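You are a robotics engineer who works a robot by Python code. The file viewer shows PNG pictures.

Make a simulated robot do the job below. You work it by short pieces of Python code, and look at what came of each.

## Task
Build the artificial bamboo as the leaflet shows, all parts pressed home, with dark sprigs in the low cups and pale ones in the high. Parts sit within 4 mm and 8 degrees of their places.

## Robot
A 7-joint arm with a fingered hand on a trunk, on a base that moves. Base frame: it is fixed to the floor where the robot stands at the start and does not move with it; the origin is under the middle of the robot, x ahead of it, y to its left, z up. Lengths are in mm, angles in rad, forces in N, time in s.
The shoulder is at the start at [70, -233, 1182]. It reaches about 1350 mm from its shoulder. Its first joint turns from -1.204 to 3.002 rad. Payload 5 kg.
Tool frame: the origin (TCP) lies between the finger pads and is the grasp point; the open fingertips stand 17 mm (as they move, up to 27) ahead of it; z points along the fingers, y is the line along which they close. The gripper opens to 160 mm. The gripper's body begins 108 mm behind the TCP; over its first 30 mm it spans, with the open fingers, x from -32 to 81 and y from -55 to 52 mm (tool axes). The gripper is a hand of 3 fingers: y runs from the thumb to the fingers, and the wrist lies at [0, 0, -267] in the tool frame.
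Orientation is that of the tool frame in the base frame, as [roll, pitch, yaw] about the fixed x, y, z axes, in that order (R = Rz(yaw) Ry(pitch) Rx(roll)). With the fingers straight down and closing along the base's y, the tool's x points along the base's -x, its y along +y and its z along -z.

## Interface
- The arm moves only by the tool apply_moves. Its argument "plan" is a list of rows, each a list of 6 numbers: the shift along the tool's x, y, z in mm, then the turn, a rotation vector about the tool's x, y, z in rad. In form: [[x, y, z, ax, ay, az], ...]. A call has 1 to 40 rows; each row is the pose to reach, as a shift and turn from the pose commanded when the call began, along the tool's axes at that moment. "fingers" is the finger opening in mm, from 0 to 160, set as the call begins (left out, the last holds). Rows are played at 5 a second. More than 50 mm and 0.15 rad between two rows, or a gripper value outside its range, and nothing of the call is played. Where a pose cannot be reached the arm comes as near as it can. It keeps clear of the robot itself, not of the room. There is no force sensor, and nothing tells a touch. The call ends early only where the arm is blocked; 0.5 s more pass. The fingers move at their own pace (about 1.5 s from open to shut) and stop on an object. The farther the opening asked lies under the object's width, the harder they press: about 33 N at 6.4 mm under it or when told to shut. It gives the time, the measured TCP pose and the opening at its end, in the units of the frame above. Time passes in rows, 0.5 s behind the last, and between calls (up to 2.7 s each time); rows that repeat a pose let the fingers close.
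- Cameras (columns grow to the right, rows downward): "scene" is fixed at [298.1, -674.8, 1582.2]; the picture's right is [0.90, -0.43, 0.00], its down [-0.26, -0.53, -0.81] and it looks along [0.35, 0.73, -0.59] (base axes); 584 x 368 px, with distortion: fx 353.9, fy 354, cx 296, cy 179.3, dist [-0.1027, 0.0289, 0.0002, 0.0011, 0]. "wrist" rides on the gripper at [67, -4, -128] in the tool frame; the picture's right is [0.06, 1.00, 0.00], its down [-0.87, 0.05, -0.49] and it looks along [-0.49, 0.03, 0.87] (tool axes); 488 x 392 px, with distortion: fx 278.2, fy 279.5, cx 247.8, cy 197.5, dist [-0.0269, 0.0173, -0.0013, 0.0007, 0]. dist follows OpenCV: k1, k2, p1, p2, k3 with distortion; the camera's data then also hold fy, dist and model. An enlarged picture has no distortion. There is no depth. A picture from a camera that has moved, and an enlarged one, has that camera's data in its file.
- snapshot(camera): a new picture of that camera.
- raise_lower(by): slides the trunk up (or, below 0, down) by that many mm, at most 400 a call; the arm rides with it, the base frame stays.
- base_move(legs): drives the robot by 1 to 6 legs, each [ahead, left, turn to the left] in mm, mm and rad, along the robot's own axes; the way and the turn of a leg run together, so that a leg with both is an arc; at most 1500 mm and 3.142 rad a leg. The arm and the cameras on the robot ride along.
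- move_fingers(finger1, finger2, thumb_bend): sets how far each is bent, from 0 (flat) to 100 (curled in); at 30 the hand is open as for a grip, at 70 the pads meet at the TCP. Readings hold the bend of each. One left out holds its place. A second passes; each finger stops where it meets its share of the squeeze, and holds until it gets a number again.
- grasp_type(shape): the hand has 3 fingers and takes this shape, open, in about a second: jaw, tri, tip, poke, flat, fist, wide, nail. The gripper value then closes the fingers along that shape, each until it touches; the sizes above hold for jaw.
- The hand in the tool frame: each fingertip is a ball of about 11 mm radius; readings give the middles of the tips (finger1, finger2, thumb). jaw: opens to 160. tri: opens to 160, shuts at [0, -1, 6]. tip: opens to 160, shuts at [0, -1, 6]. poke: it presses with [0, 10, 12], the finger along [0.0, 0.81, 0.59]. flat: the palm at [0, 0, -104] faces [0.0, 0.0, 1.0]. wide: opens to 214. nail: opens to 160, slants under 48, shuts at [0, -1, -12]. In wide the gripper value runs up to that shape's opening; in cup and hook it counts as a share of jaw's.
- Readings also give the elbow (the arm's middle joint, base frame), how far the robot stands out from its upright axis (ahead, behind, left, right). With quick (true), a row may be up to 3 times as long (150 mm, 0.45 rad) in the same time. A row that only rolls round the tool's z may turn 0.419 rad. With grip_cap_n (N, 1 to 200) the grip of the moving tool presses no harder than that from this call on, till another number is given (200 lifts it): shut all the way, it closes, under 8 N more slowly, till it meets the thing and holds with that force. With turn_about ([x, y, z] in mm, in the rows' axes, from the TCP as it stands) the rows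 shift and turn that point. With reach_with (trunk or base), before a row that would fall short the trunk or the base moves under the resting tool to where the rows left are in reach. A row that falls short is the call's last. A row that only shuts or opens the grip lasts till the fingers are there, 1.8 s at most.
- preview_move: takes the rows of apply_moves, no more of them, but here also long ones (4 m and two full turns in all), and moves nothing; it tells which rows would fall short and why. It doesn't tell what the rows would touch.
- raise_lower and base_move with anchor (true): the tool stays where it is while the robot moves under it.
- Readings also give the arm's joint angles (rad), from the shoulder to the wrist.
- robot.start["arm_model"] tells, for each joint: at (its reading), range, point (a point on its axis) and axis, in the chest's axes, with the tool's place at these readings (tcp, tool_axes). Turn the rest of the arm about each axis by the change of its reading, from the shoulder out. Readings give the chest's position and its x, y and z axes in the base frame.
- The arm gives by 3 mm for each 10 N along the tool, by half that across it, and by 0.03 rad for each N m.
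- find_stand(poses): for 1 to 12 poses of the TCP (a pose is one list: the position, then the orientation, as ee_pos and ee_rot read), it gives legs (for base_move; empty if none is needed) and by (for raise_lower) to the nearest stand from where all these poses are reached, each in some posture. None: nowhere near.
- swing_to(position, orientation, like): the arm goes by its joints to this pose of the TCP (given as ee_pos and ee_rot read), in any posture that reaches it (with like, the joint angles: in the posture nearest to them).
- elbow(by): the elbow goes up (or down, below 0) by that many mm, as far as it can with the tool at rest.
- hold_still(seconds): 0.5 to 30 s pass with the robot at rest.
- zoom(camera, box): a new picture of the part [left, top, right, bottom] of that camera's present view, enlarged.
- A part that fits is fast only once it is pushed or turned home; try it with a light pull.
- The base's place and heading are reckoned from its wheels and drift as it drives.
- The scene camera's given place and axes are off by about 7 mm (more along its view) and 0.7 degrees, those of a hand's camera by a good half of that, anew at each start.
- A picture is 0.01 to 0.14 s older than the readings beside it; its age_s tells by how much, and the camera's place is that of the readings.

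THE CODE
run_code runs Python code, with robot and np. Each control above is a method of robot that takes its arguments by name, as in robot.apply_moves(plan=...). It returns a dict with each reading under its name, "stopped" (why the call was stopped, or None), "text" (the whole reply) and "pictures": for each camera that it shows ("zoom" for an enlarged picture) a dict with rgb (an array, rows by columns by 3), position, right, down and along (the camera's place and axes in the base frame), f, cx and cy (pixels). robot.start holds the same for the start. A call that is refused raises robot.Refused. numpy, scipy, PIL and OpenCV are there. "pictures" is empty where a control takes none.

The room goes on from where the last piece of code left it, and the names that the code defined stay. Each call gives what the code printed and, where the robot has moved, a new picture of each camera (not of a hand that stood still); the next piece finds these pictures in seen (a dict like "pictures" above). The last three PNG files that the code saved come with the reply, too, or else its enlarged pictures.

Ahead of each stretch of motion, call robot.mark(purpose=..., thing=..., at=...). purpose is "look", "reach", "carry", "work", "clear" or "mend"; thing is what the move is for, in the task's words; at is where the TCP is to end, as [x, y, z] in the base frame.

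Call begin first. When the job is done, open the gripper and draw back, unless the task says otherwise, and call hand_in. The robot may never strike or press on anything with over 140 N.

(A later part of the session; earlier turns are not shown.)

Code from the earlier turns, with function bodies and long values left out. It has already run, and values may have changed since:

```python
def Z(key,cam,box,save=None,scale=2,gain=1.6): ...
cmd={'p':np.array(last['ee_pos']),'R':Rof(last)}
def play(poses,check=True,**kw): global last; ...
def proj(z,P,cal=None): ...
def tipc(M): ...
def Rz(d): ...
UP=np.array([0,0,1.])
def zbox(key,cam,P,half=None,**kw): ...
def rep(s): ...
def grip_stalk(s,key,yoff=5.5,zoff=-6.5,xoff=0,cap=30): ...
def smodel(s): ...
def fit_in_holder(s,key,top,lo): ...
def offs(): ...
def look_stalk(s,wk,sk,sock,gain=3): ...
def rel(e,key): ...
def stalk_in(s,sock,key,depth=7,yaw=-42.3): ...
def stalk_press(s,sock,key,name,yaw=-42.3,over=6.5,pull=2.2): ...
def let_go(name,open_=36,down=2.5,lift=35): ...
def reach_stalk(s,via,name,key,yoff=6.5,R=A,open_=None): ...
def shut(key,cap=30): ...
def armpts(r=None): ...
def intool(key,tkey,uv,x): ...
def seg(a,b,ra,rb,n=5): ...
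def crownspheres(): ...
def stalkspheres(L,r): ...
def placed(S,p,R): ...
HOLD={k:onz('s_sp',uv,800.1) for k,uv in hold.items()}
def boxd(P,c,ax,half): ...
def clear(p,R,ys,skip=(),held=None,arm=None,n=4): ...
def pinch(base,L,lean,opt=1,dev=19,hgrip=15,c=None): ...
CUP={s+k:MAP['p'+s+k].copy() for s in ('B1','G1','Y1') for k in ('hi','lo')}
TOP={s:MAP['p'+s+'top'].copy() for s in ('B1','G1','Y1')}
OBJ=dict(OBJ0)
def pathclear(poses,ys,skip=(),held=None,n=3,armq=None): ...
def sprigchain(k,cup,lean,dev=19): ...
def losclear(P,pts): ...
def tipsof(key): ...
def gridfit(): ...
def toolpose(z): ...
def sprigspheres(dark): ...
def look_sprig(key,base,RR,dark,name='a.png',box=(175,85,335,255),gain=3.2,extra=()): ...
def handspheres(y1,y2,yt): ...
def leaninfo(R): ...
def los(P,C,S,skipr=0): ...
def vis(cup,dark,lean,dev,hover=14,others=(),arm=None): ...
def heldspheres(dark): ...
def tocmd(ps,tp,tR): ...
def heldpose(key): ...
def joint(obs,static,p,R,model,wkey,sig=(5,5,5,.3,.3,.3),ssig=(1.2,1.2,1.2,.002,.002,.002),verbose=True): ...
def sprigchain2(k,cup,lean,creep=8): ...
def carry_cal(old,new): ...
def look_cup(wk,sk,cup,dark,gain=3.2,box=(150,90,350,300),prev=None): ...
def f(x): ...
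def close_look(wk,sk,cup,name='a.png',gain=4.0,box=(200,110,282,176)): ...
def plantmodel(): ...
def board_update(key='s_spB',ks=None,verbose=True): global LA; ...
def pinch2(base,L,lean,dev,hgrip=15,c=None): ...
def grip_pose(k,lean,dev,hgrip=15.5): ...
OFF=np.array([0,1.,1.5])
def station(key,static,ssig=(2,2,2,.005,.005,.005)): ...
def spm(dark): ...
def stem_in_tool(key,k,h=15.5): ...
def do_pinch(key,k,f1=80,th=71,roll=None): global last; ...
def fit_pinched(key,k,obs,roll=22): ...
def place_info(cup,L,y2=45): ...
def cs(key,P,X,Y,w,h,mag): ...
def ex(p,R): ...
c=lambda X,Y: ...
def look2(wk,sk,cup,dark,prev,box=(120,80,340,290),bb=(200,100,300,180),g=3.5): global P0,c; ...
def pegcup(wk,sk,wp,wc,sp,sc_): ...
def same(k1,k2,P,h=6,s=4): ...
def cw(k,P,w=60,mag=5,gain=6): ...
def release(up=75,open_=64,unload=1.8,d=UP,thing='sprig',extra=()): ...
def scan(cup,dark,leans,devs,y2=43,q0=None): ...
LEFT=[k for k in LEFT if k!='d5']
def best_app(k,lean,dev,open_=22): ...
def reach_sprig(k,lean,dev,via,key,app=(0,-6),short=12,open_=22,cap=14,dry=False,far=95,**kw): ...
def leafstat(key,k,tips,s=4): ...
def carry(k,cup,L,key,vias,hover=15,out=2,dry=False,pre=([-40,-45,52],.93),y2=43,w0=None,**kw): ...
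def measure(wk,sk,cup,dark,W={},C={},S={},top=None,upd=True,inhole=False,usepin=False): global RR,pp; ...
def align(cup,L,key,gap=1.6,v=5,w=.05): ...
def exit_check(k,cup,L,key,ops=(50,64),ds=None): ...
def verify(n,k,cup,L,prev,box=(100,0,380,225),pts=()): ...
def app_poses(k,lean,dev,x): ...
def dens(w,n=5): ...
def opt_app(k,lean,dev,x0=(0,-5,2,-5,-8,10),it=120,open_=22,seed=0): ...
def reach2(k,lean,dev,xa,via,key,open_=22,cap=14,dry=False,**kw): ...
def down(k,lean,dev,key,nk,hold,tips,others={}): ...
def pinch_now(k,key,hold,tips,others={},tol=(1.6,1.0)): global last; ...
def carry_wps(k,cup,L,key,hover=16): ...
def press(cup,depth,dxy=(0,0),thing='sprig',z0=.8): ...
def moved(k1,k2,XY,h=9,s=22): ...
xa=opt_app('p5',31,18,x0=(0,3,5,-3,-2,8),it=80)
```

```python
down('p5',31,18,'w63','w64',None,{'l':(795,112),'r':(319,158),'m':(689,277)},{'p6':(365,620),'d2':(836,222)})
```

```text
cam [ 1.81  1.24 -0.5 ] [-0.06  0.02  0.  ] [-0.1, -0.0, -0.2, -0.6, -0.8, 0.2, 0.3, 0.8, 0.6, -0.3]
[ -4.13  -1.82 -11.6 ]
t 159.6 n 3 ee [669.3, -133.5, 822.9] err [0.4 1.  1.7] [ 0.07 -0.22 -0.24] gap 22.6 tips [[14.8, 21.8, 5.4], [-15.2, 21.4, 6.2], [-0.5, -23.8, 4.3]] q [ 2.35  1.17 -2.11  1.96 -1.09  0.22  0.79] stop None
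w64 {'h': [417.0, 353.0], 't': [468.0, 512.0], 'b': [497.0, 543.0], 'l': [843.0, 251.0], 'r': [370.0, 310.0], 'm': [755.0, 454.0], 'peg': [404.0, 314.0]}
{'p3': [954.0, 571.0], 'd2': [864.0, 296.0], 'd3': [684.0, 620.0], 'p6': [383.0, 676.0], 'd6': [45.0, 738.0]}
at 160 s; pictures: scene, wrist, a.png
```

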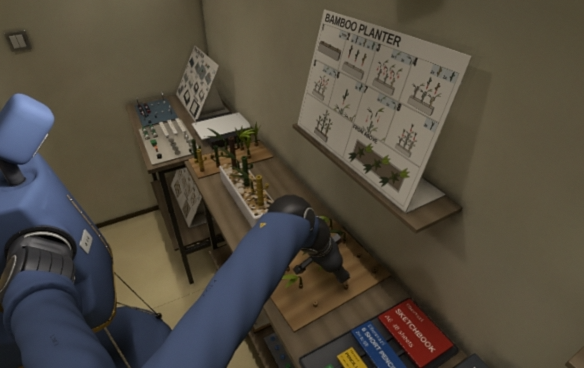

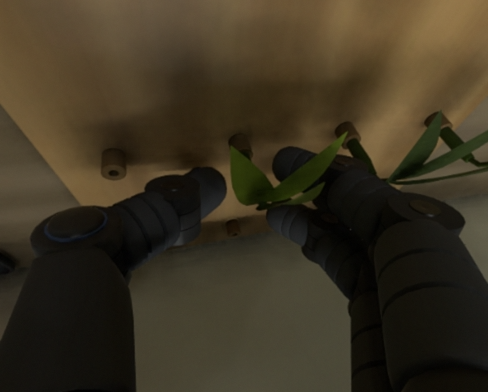

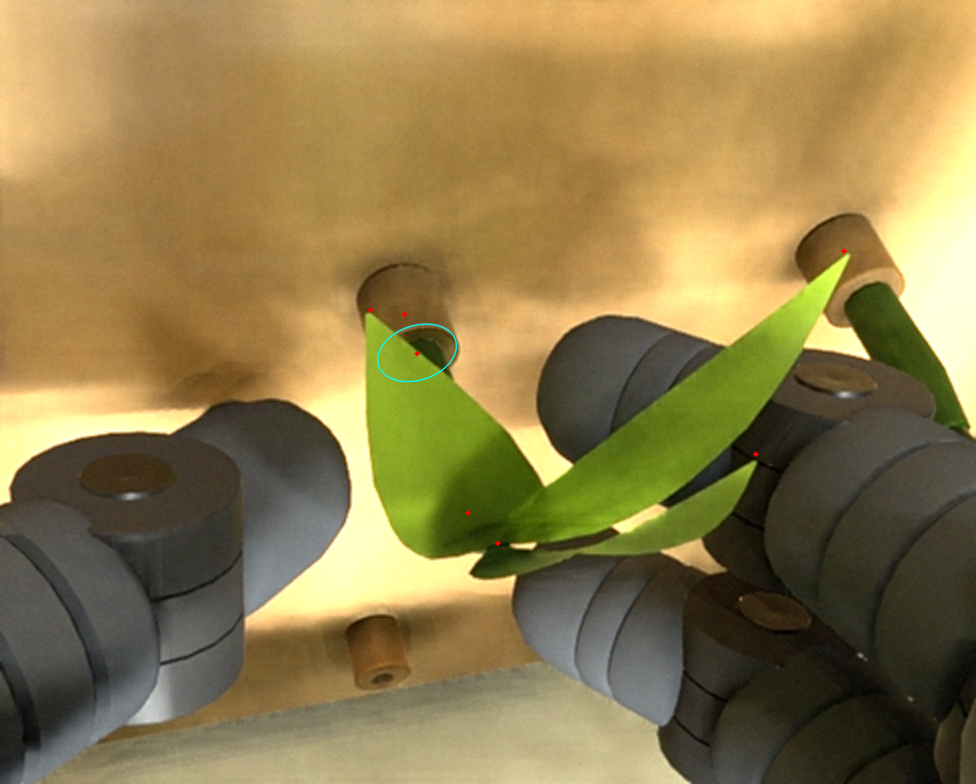

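```python
o=pinch_now('p5','w64',(418,355),{'l':(851,253),'r':(367,310),'m':(755,461)},{'d2':(867,299),'p6':(383,677)})
```

```text
cam [ 0.37  0.35 -0.66] [-0.08 -0.02 -0.02] [-0.4, -0.1, -0.2, -0.6, 0.0, 0.5, -1.0, 0.1, 0.6, 0.7, 0.8, -0.4]
stem pt [7.78 0.27 4.44] grip height 16.0 along pinch 0.1 across -0.1
[(2.8, 'f1', 'd2'), (9.2, 'f1', 'p5'), (9.6, 'f2', 'd3')]
[71.0, 54.0, 70.0] [[15.2, 9.5, 2.5], [-14.5, 42.2, 5.2], [-0.2, -10.4, 4.6]] 162.1
w64p {'h': [463.0, 247.0], 't': [507.0, 392.0], 'b': [516.0, 425.0], 'l': [665.0, 155.0], 'r': [221.0, 300.0], 'm': [490.0, 411.0], 'peg': [452.0, 211.0]}
at 162 s; pictures: scene, wrist, a.png
```

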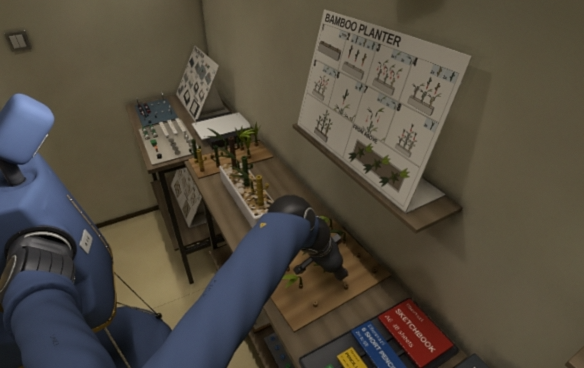

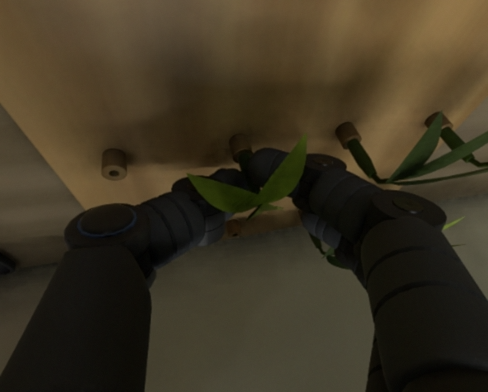

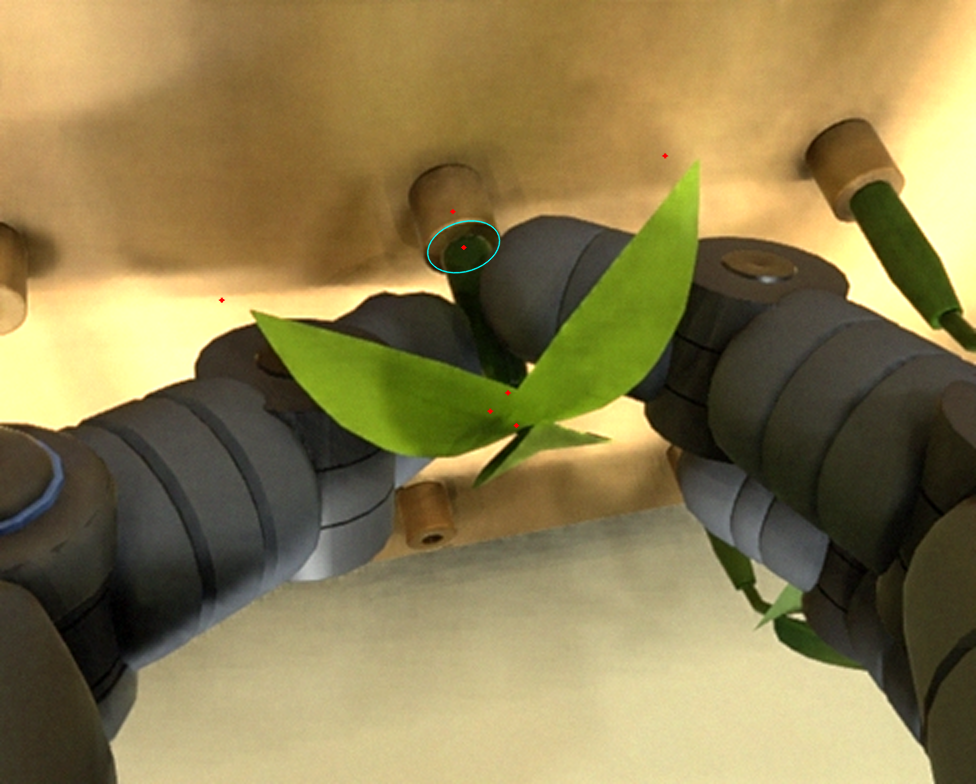

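```python
station('w64p',[('w64p',HOLD['p5'],(463,247),2)],ssig=(1,1,1,.001,.001,.001))
pp,RR=fit_pinched('w64p','p5',[('l',(697,157),4),('r',(250,309),4),('m',(553,420),8)],roll=16)
LEFT.remove('p5')
place_info('G1hi',318,y2=43)
for vias,pre in (([((560,30,1010),.25),((535,190,1035),.62)],([-6,8,52],.93)),([((555,60,1015),.3),((540,215,1030),.7)],([0,12,50],.95))):
    carry('p5','G1hi',318,'w64p',vias,pre=pre,out=4,dry=True)
```

```text
cam [-0.13  0.   -0.15] [-0.  0.  0.] [-0.0, -0.1]
fit [ 665.74 -130.6   801.15] tilt [-2.2   1.16] yaw -158.0 sd [0.59 0.64 0.83] [0.58 0.61 0.61] res [-0.2  0.2  0.9  0.1 -0.9 -0.5 -0.5 -0.5  0.3]
grip pt [7.46 0.74 4.51] stem [-0.41  0.29 -0.87] line.stem 1.2
G1hi (30, 334) [ 2.43  0.25 -2.27  1.54 -1.13  1.36 -0.88] 0.0 [(4.6, 'th', 'G1'), (7.5, 'f1', 'G1'), (16.6, 'f2', 'G1'), (24.2, 'f2', 'd4'), (33.5, 'f2', 'd5')]
26 [(4.6, 'held', 'G1'), (10.6, 'th', 'G1'), (13.2, 'f2', 'd3'), (18.5, 'f1', 'G1'), (19.1, 'f1', 'd2'), (19.9, 'arm', 'leaflet'), (19.9, 'palm', 'leaflet')]
DRY every row is in reach
26 [(4.6, 'held', 'G1'), (10.6, 'th', 'G1'), (13.2, 'f2', 'd3'), (18.5, 'f1', 'G1'), (19.1, 'f1', 'd2'), (21.7, 'arm', 'leaflet'), (21.7, 'palm', 'leaflet')]
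DRY every row is in reach
at 162 s; pictures: scene, wrist
```

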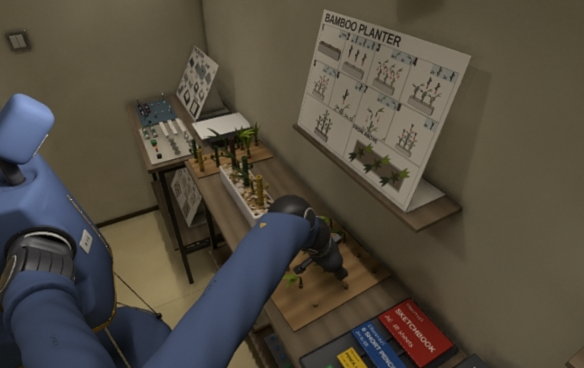

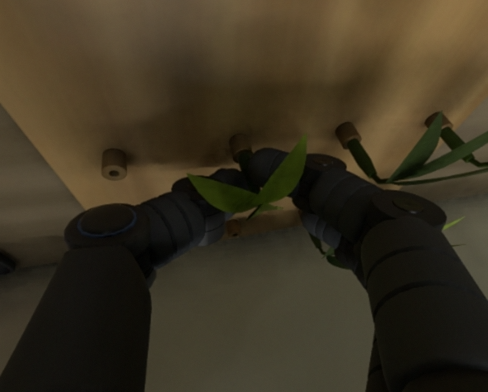

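```python
if carry('p5','G1hi',318,'w64p',[((555,60,1015),.3),((540,215,1032),.7)],pre=([0,12,50],.95),out=4):
    pp,RR=look2('w65','s65','G1hi',False,'w65',box=(140,80,360,290),g=3.4)
    print(proj('w65',TOP['G1']))
```

```text
26 [(4.6, 'held', 'G1'), (10.6, 'th', 'G1'), (13.2, 'f2', 'd3'), (18.5, 'f1', 'G1'), (19.1, 'f1', 'd2'), (21.8, 'arm', 'leaflet'), (21.8, 'palm', 'leaflet')]
t 167.7 n 26 ee [584.9, 254.1, 981.5] err [0.6 0.7 3.6] [-0.23 -0.27 -0.2 ] gap 9.2 tips [[15.2, 9.8, 3.0], [-14.5, 42.2, 5.2], [-0.2, -9.4, 4.3]] q [ 2.51  0.23 -2.35  1.56 -0.94  1.41 -0.75] stop None
pred peg-cup [ 3.03 -4.78  8.34] [-0.47  0.2 ]
scene crop: cup [458. 755.] {'h': [507.0, 582.0], 't': [475.0, 238.0], 'b': [577.0, 124.0], 'peg': [516.0, 677.0]}
wrist {'h': [463.0, 288.0], 't': [514.0, 433.0], 'b': [527.0, 466.0], 'l': [696.0, 195.0], 'r': [254.0, 347.0], 'm': [545.0, 454.0], 'peg': [450.0, 253.0]} close: peg [388. 465.] cup [350. 438.]
[499.77 429.84]
at 168 s; pictures: scene, wrist, a.png, b.png, c.png
```

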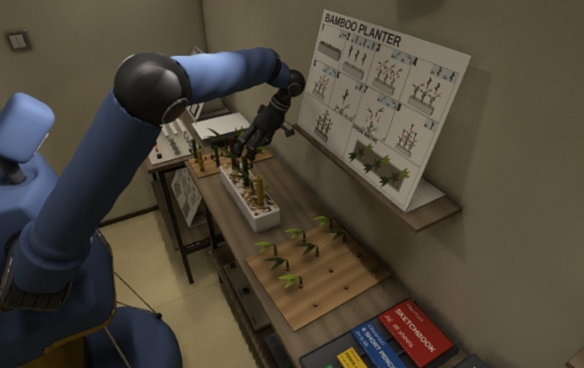

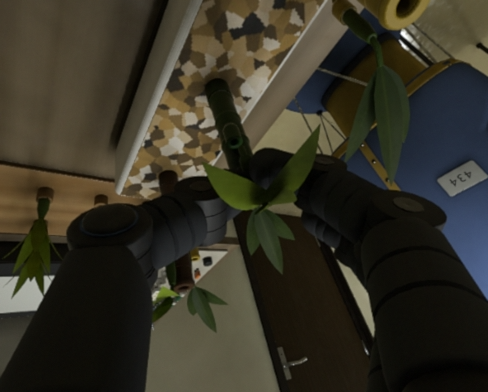

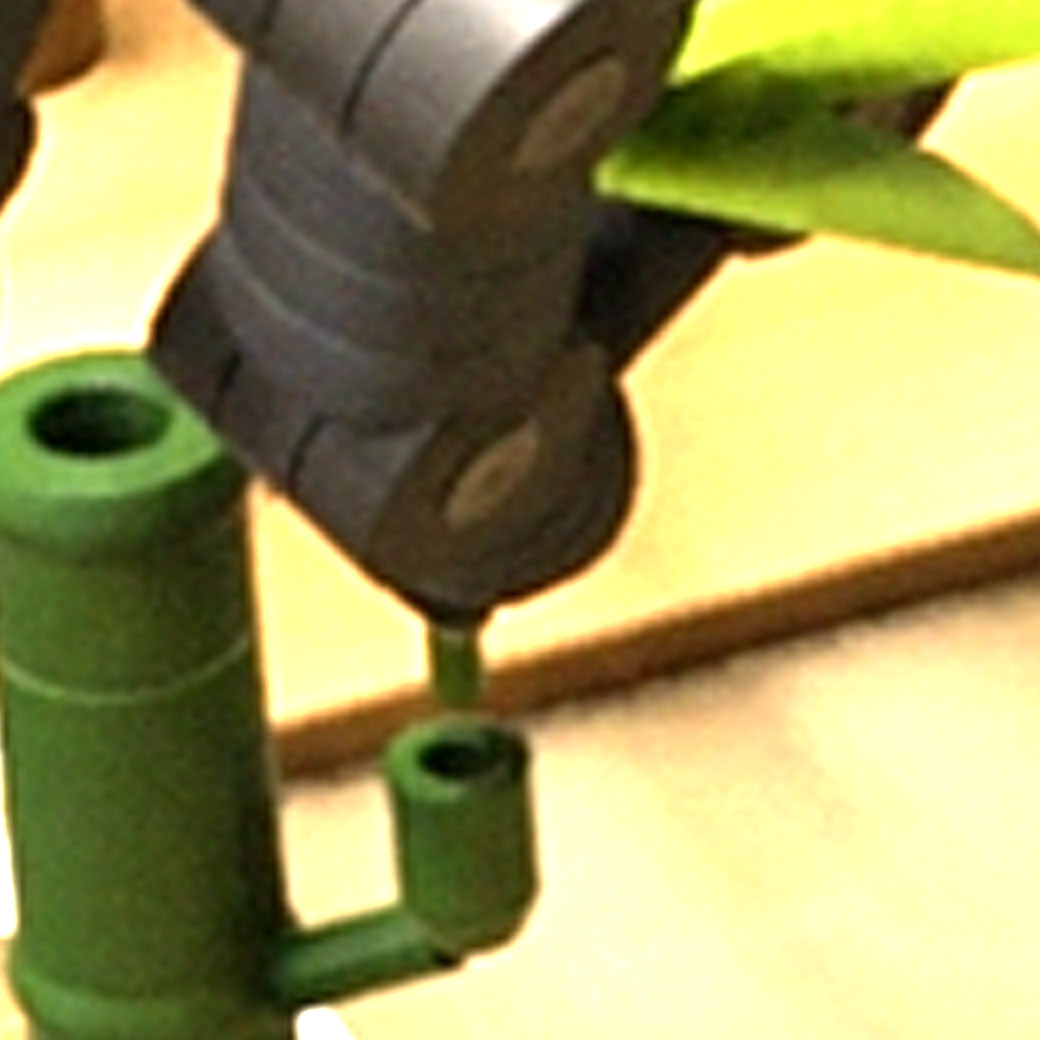

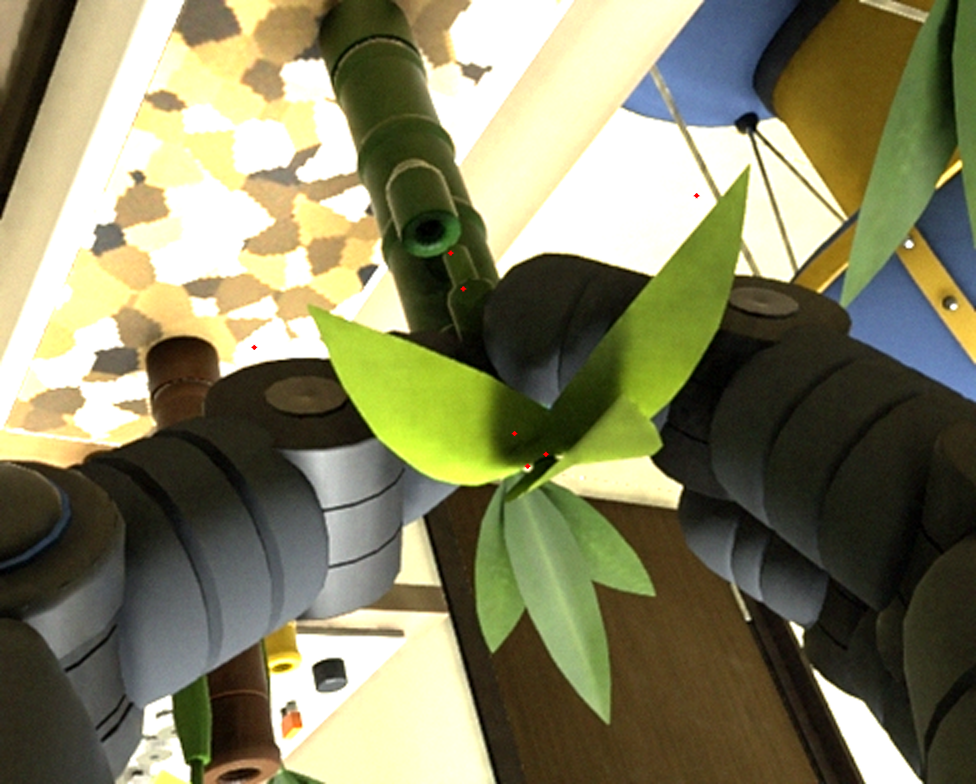

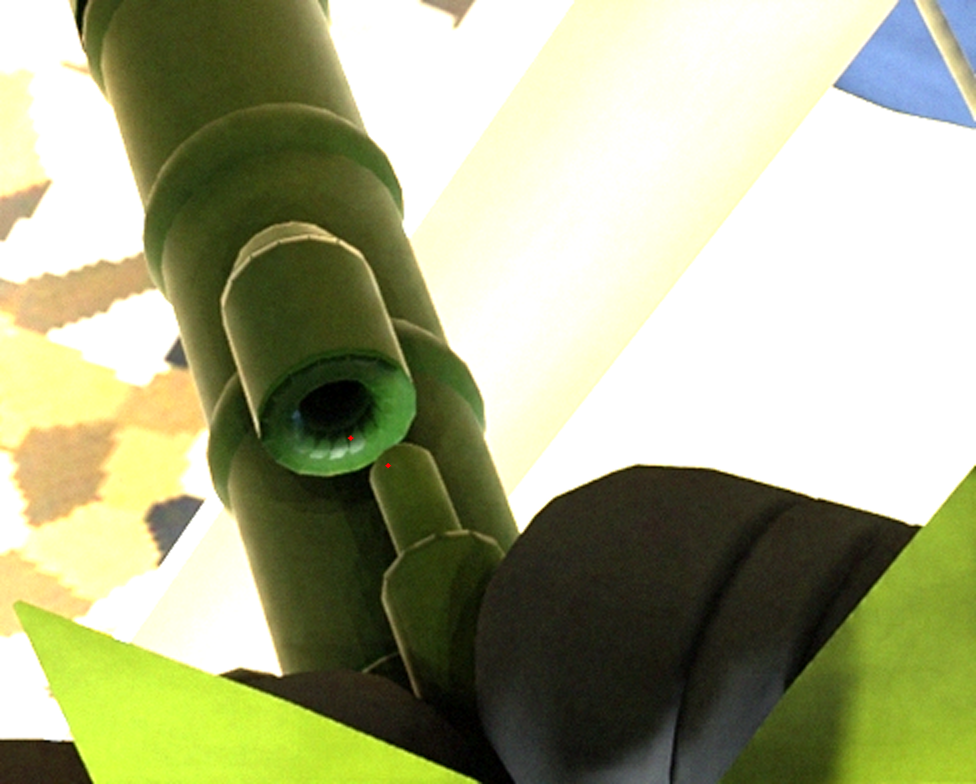

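```python
pp,RR=measure('w65','s65','G1hi',False,W=dict(l=(748,165),r=(307,304),m=(628,397)),C=dict(peg=(402,469),cup=(337,413)),S=dict(peg=(457,697),cup=(458,759),top=(99,422)),usepin=True)
place_info('G1hi',318,y2=42)
```

```text
cup tri [ 0.43  0.17 -1.19] [0.69 0.69]
top moved [ 0.08 -0.03 -0.02]
cam [-1.    0.36  1.  ] [0.01 0.02 0.  ] [0.0, 0.1]
fit [582.02 249.37 957.95] tilt [-0.55 -1.42] yaw -45.3 sd [0.14 0.17 0.19] [0.34 0.34 0.51] res [-1.4  1.2  2.6  0.1 -1.  -1.   0.1 -1.2 -0.2 -1.9 -0.8 -1.7]
peg-cup [-0.64 -3.    7.43] base-cup [-0.72 -3.19 15.03] grip h 17.4
peg [582.   249.65 950.1 ] [0.22 0.22] cup [582.74 252.55 942.92] [0. 0.] d [-0.74 -2.9   7.18]
G1hi (29, 340) [ 2.48  0.17 -2.38  1.52 -1.06  1.43 -0.93] 0.0 [(6.5, 'th', 'G1'), (9.9, 'f1', 'G1'), (16.2, 'f2', 'G1'), (26.4, 'f2', 'd4'), (34.4, 'th', 'p6')]
at 168 s; pictures: none, as the robot has not moved
```

```python
align('G1hi',317.8,'w65',gap=1.8)
pp,RR=look2('w66','s66','G1hi',False,'w65',box=(140,80,360,290),g=3.4)
```

```text
move [ 0.66  3.9  -5.77] [-1.44  0.51  3.08]
t 169.3 n 3 ee [584.0, 259.4, 973.6] err [-0.9  2.1  1.4] [ 0.21 -0.18 -0.21] gap 9.2 tips [[15.2, 9.8, 3.0], [-14.5, 42.2, 5.2], [-0.2, -9.4, 4.3]] q [ 2.52  0.18 -2.4   1.54 -0.92  1.45 -0.81] stop None
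pred peg-cup [-1.04  2.06 -0.49] [ 0.4  -0.44]
scene crop: cup [458. 753.] {'h': [427.0, 655.0], 't': [401.0, 316.0], 'b': [504.0, 205.0], 'peg': [434.0, 748.0]}
wrist {'h': [469.0, 287.0], 't': [523.0, 425.0], 'b': [542.0, 453.0], 'l': [742.0, 170.0], 'r': [317.0, 304.0], 'm': [624.0, 393.0], 'peg': [456.0, 253.0]} close: peg [402. 467.] cup [412. 443.]
at 169 s; pictures: scene, wrist, a.png, b.png, c.png
```

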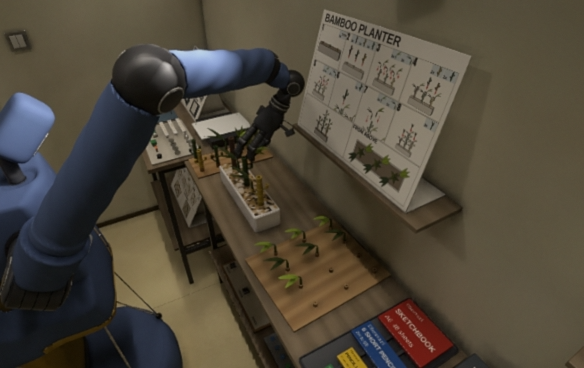

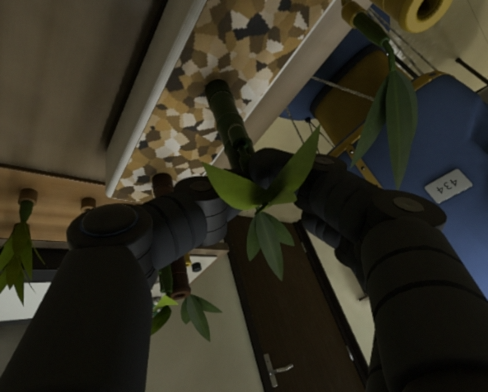

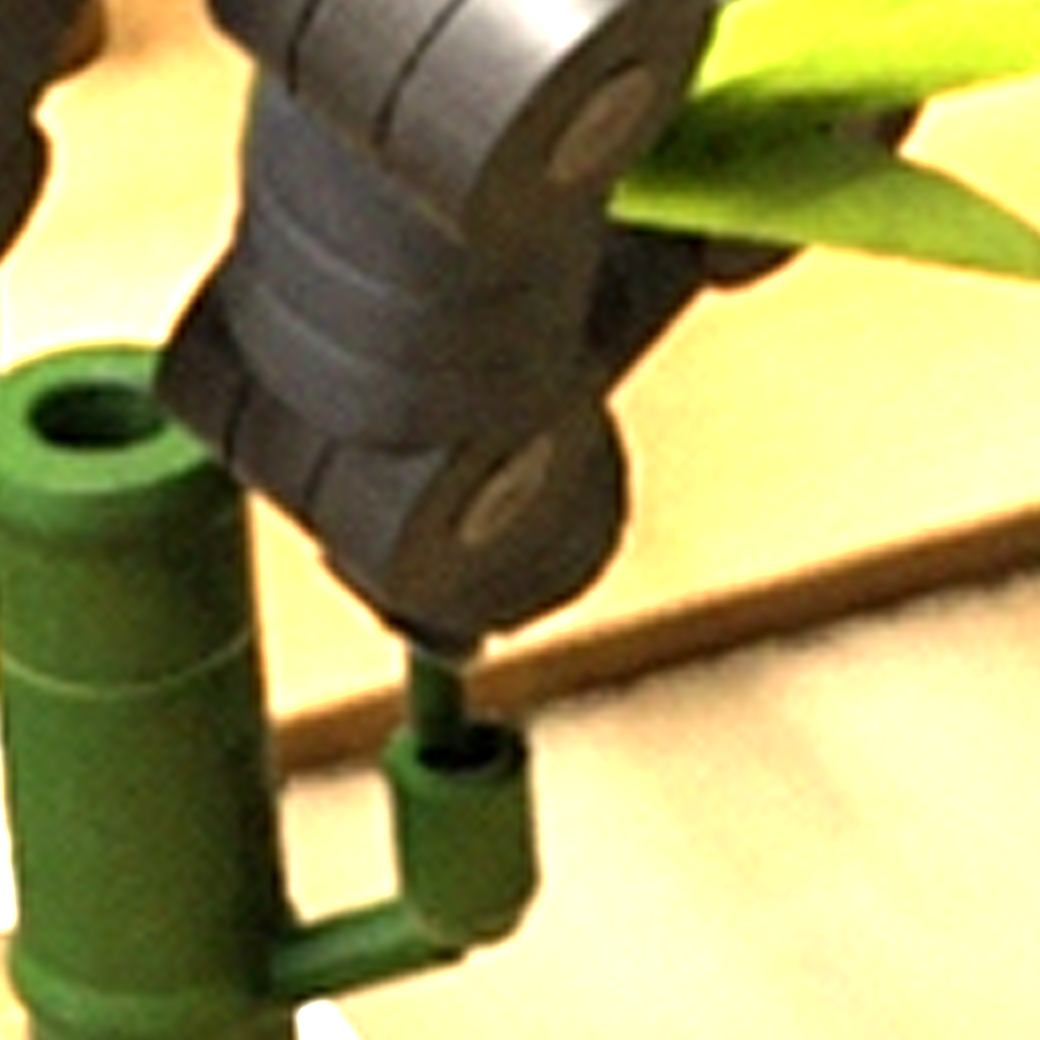

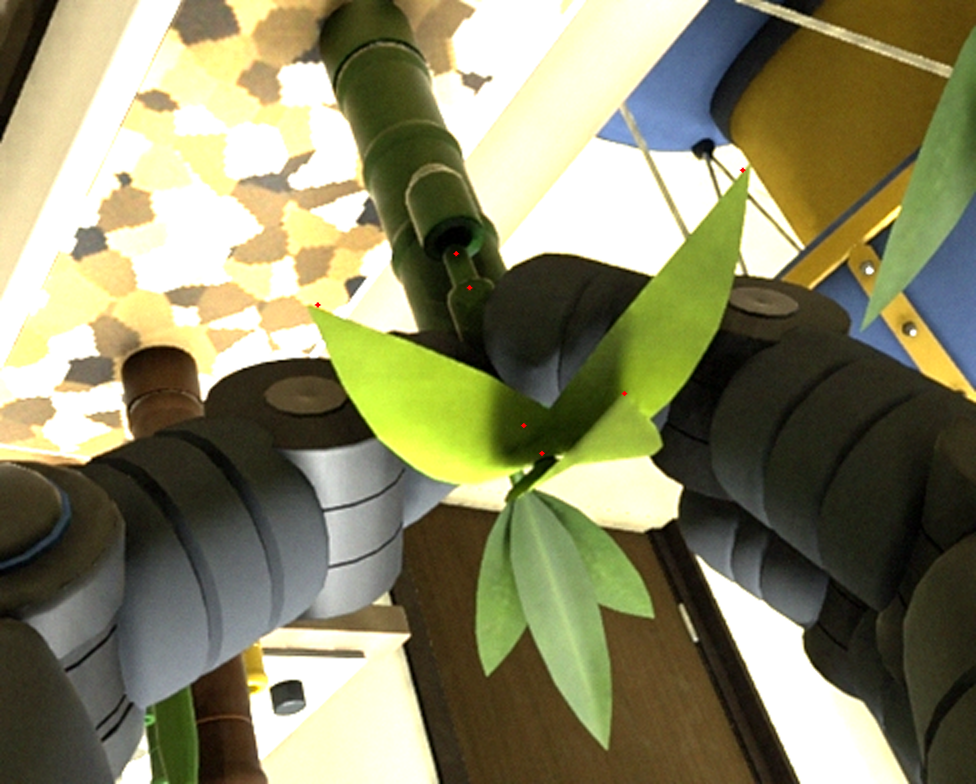

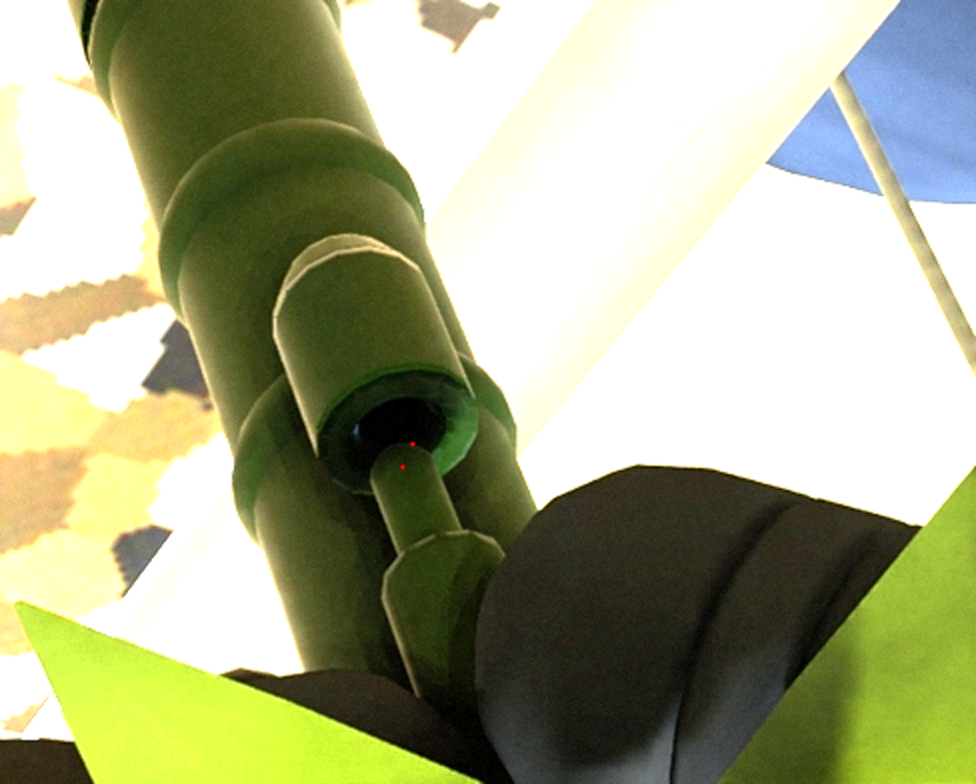

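```python
pp,RR=measure('w66','s66','G1hi',False,W=dict(l=(748,165),r=(307,304),m=(628,397)),C=dict(peg=(402,469),cup=(398,430)),S=dict(peg=(439,730),cup=(458,754)),upd=False,usepin=True)
```

```text
cam [-1.79  0.37  1.73] [0.02 0.04 0.01] [0.1, 0.1]
fit [582.01 253.83 952.08] tilt [ 0.58 -0.46] yaw -42.3 sd [0.15 0.16 0.18] [0.34 0.32 0.49] res [-0.3  0.5  1.2  0.1 -0.7 -0.4 -0.1 -0.6 -0.2 -0.9 -1.1 -1. ]
peg-cup [-0.8   1.34  1.55] base-cup [-0.72  1.28  9.15] grip h 16.1
peg [581.9  253.9  944.38] [0.12 0.12] cup [582.73 252.56 942.89] [0.01 0.01] d [-0.84  1.34  1.5 ]
at 169 s; pictures: none, as the robot has not moved
```

```python
def half(dxy,depth=5.2):
    p0=cmd['p'].copy();R0=cmd['R'];d=np.array([dxy[0],dxy[1],0.])
    play([(p0+d,R0),(p0+d-UP*.6,R0),(p0+d-UP*(depth/2+.2),R0),(p0+d-UP*depth,R0)])
half((.85,-1.45))
pp,RR=look2('w67','s67','G1hi',False,'w66',box=(140,80,360,290),g=3.6)
cupnow='G1hi'
for XY in ((505,490),(600,120),(760,190)):
    r,J=moved('s66','s67',XY);print(r)
print(J)
```

```text
t 170.5 n 4 ee [584.8, 256.7, 967.3] err [-1.   0.8  0.3] [ 0.41 -0.07 -0.27] gap 9.2 tips [[15.2, 9.8, 3.0], [-14.5, 42.2, 5.2], [-0.2, -9.4, 4.3]] q [ 2.51  0.18 -2.4   1.55 -0.92  1.44 -0.81] stop None
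pred peg-cup [ 0.54  0.06 -3.97] [ 0.54 -0.49]
scene crop: cup [458. 753.] {'h': [463.0, 706.0], 't': [439.0, 368.0], 'b': [542.0, 259.0], 'peg': [469.0, 799.0]}
wrist {'h': [469.0, 288.0], 't': [524.0, 428.0], 'b': [542.0, 456.0], 'l': [747.0, 167.0], 'r': [312.0, 304.0], 'm': [625.0, 395.0], 'peg': [456.0, 254.0]} close: peg [402. 468.] cup [428. 517.]
(array([ 7.78, 23.71]), 0.9)
(array([ 8.91, 24.82]), 0.97)
(array([ 5.51, 24.3 ]), 0.98)
[[ 3.47 -1.27 -0.26]
 [-0.88 -1.83 -3.07]]
at 171 s; pictures: scene, wrist, a.png, b.png, c.png
```

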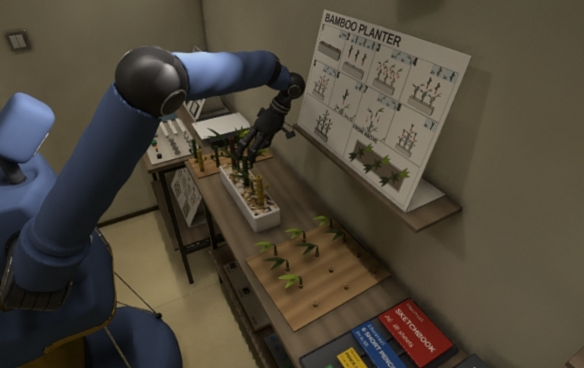

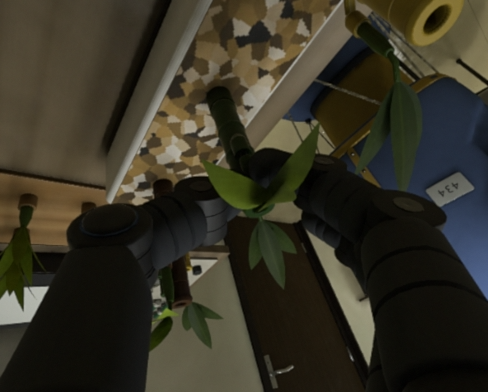

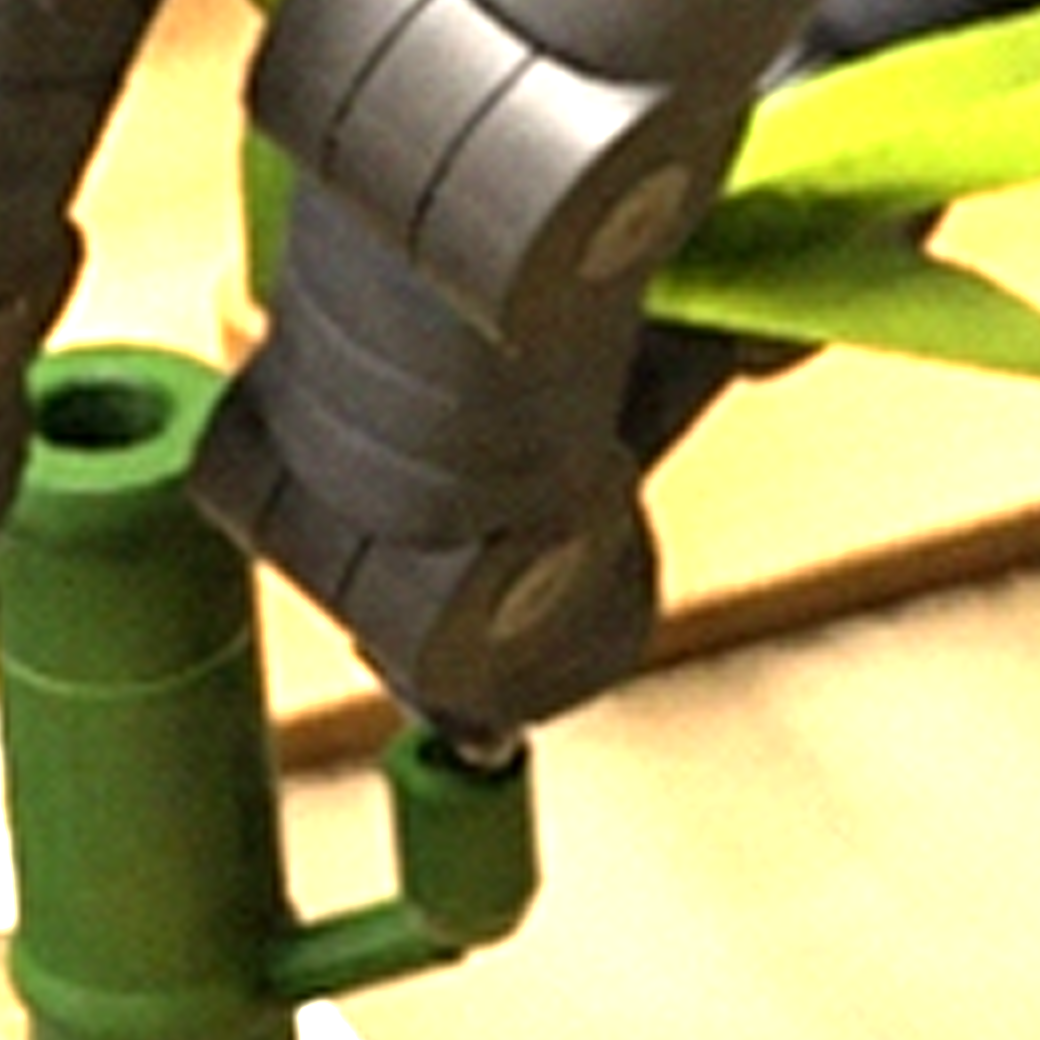

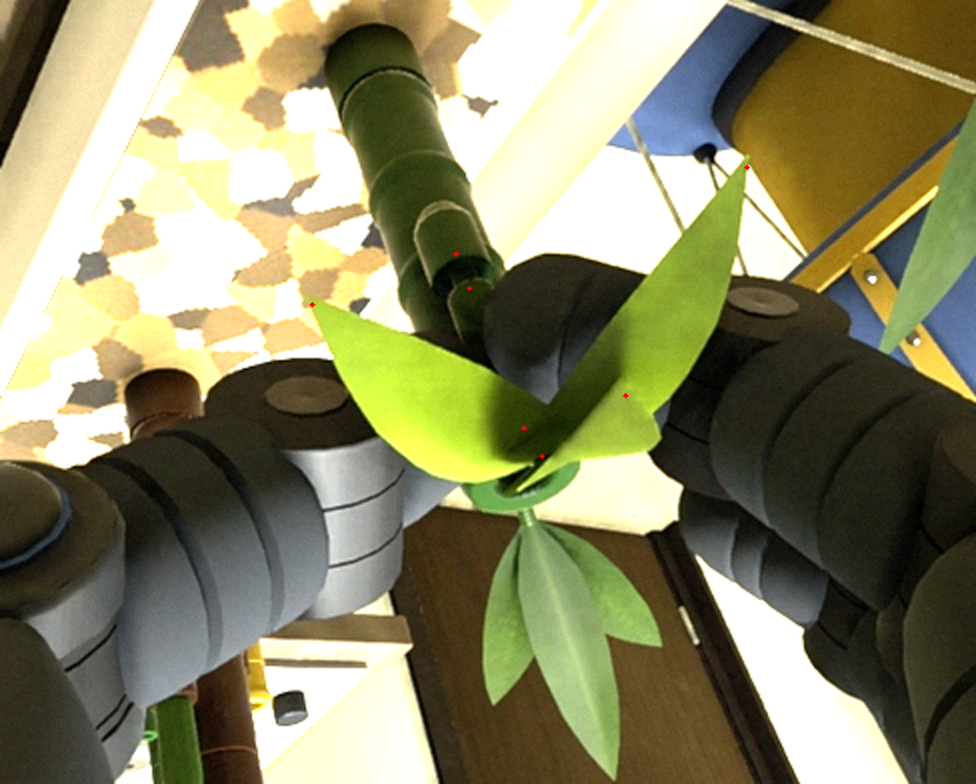

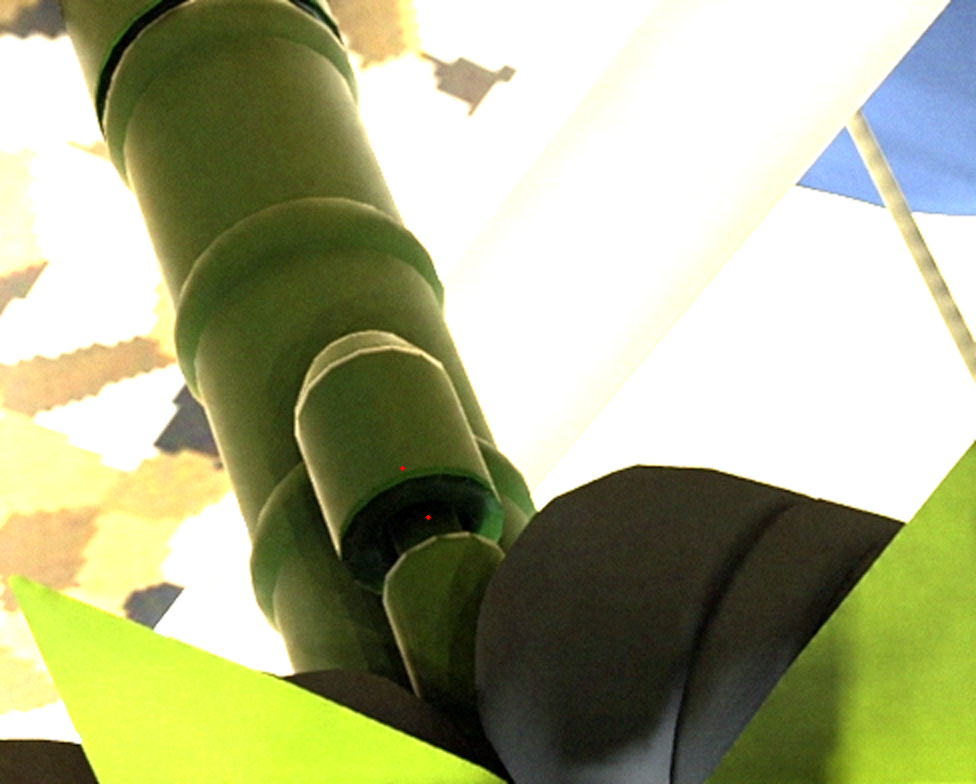

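```python
def disp(wk,sk,P,ds,dw):
    Js=np.column_stack([proj(sk,P+e)-proj(sk,P) for e in np.eye(3)]);Jw=np.column_stack([proj(wk,P+e)-proj(wk,P) for e in np.eye(3)])
    A=np.vstack([Js/.7,-Jw/2.5]);b=np.r_[np.array(ds)/.7,np.array(dw)/2.5];d=np.linalg.lstsq(A,b,rcond=None)[0];print('moved',d,'res',(A@d-b).round(1));return d
d=disp('w66b','s66',CUP['G1hi'],(8.2,24.2),(23,101));print(np.array([-.72,1.28,9.15])+d)
```

```text
moved [ 0.94 -1.89 -6.69] res [-1.1 -1.5  0.2  1.4]
[ 0.22 -0.61  2.46]
at 171 s; pictures: none, as the robot has not moved
```

```python
def press2(depth,dxy,thing):
    p0=cmd['p'].copy();R0=cmd['R'];d=np.array([dxy[0],dxy[1],0.])
    robot.mark(purpose='work',thing=thing,at=list(p0+OFF+d-UP*depth))
    play([(p0+d-UP*z,R0) for z in (max(depth-3.4,depth/3),depth-1.4,depth)])
press2(5.9,(-.2,.4),'pale sprig')
pp,RR=look2('w68','s68','G1hi',False,'w67',box=(140,80,360,290),g=3.6)
for XY in ((535,590),(635,220),(790,290),(100,415),(470,850)):
    r=moved('s67','s68',XY,h=7,s=12);print(r and r[0])
```

```text
t 171.3 n 3 ee [585.4, 258.0, 963.9] err [-0.2  1.7  2.8] [ 0.41 -0.07 -0.27] gap 9.1 tips [[15.2, 9.8, 3.0], [-14.5, 42.2, 5.2], [-0.2, -9.4, 4.3]] q [ 2.5   0.19 -2.4   1.55 -0.92  1.43 -0.8 ] stop None
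pred peg-cup [-0.4  -1.15 -7.5 ] [ 0.49 -0.45]
scene crop: cup [458. 753.] {'h': [459.0, 762.0], 't': [435.0, 425.0], 'b': [538.0, 315.0], 'peg': [466.0, 855.0]}
wrist {'h': [469.0, 288.0], 't': [524.0, 428.0], 'b': [542.0, 456.0], 'l': [747.0, 167.0], 'r': [312.0, 304.0], 'm': [625.0, 395.0], 'peg': [456.0, 254.0]} close: peg [402. 468.] cup [419. 569.]
(array([-0.15, 11.97]), 0.95)
(array([ 0.24, 12.34]), 0.94)
(array([-0.09, 11.66]), 0.99)
(array([3.41, 0.01]), 0.93)
None
at 171 s; pictures: scene, wrist, a.png, b.png, c.png
```

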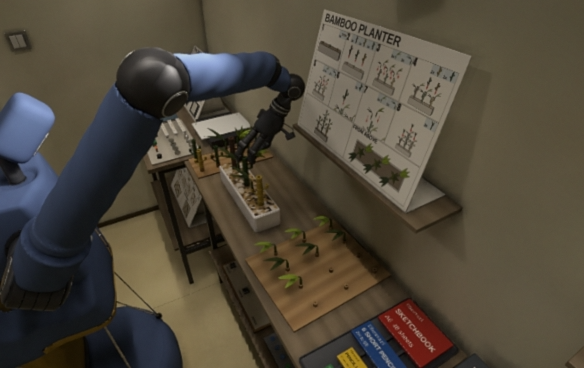

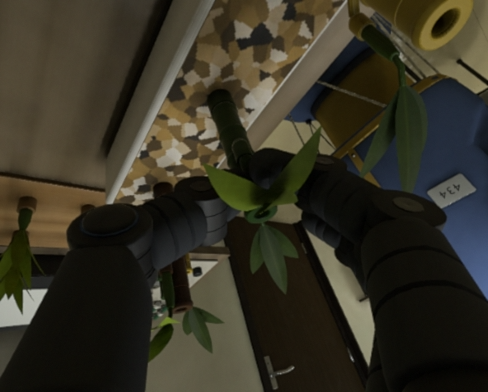

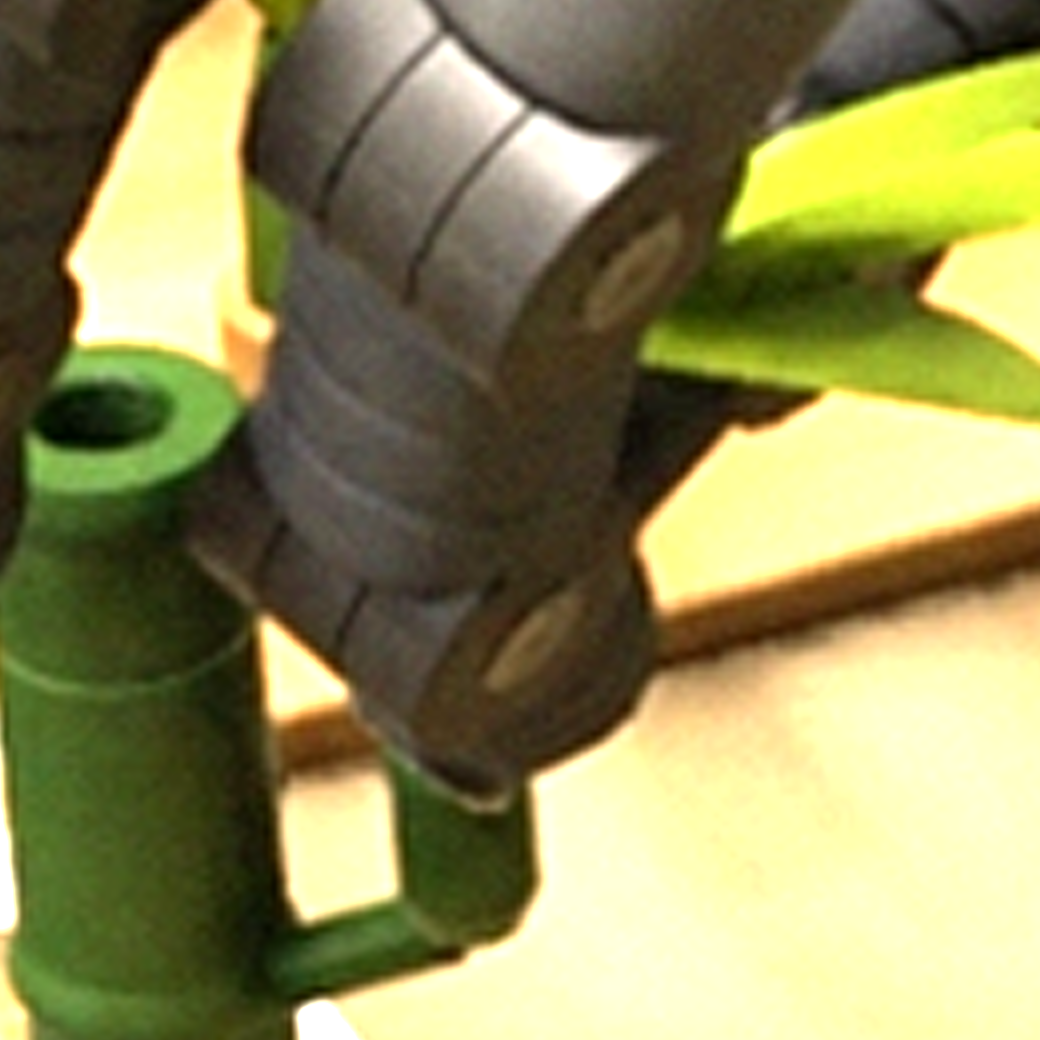

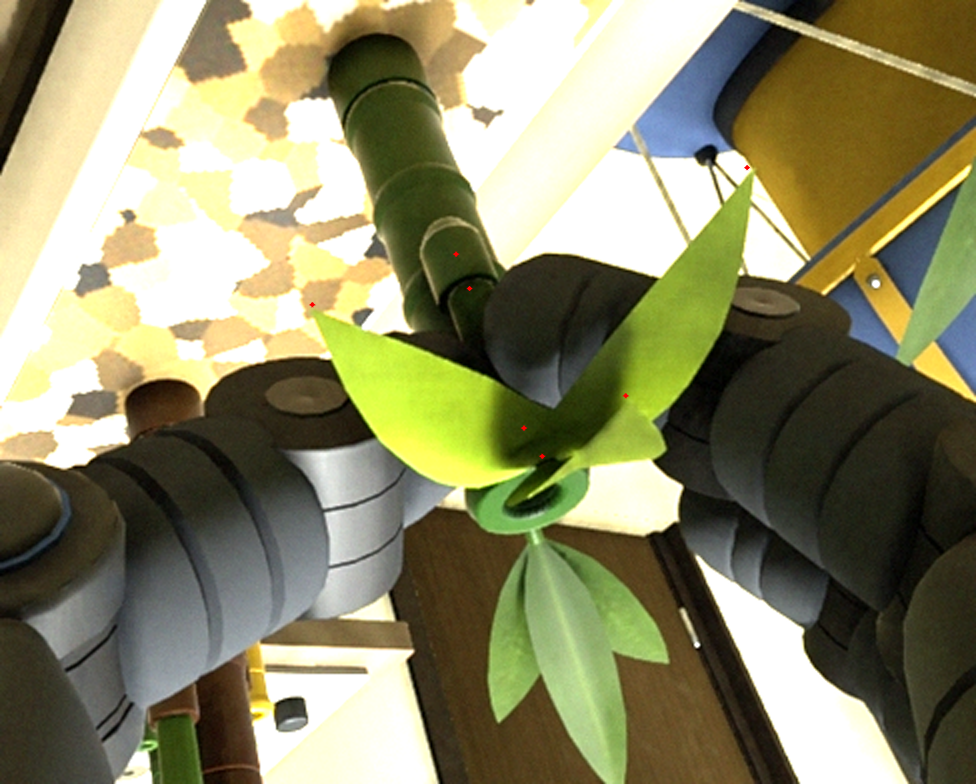

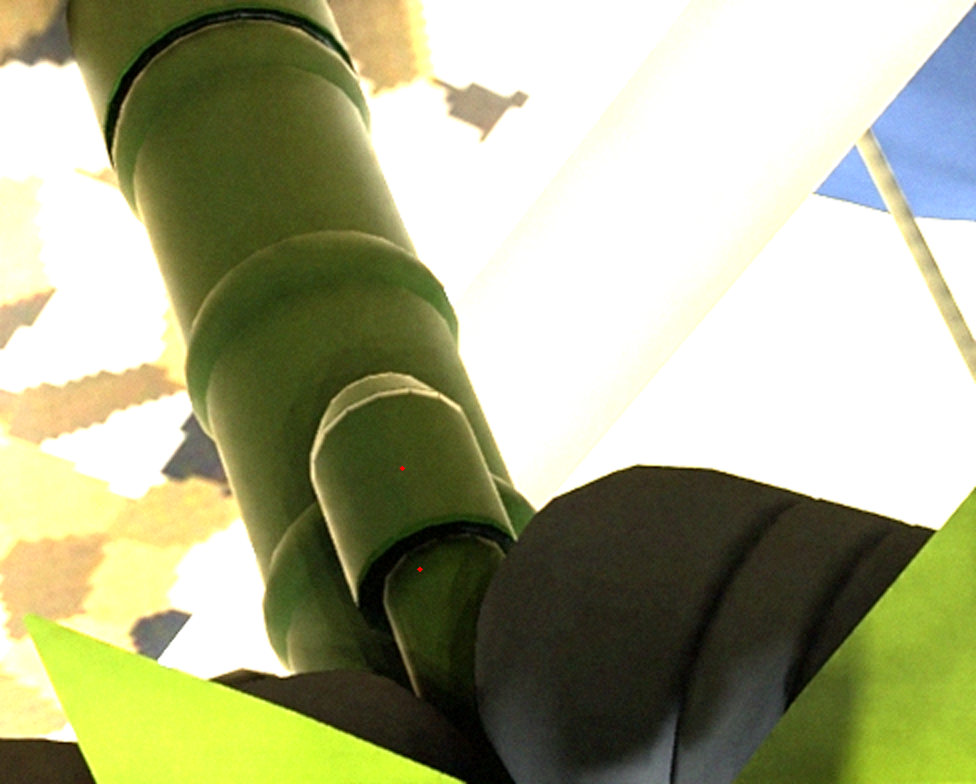

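```python
exit_check('p5','G1hi',318,'w68',ops=(64,),ds=(UP,UP+[-.1,.1,0]))
release(thing='pale sprig',unload=2.0,d=UP+[-.1,.08,0])
verify(69,'p5','G1hi',318,'s66',pts=(TOP['G1']-UP*12,TOP['G1']-UP*75,TOP['Y1']-UP*3))
```

```text
64 [0. 0. 1.] [(13.2, 'f1', 'd4'), (17.7, 'f2', 'G1'), (22.7, 'th', 'p6')]
64 [-0.1  0.1  1. ] [(13.2, 'f1', 'd4'), (16.1, 'th', 'p6'), (17.7, 'f2', 'G1')]
t 171.9 n 1 ee [585.5, 258.5, 963.7] err [-0.1  2.2  0.6] [ 0.21 -0.18 -0.33] gap 10.2 tips [[14.5, 8.8, 2.9], [-14.5, 42.2, 5.2], [0.7, -12.0, 5.1]] q [ 2.5   0.18 -2.4   1.55 -0.92  1.44 -0.8 ] stop None
t 174.5 n 7 ee [577.8, 263.6, 1039.5] err [-0.3  1.3  1.4] [ 0.23 -0.23 -0.29] gap 64.1 tips [[14.6, 42.5, 6.1], [-14.9, 43.7, 7.2], [-0.1, -43.8, 5.6]] q [ 2.6   0.12 -2.47  1.48 -0.89  1.59 -0.83] stop None
(array([3.44, 0.86]), 0.94)
(array([-0.24,  0.07]), 0.98)
(array([0.13, 0.02]), 0.99)
at 175 s; pictures: scene, wrist, a.png, b.png
```

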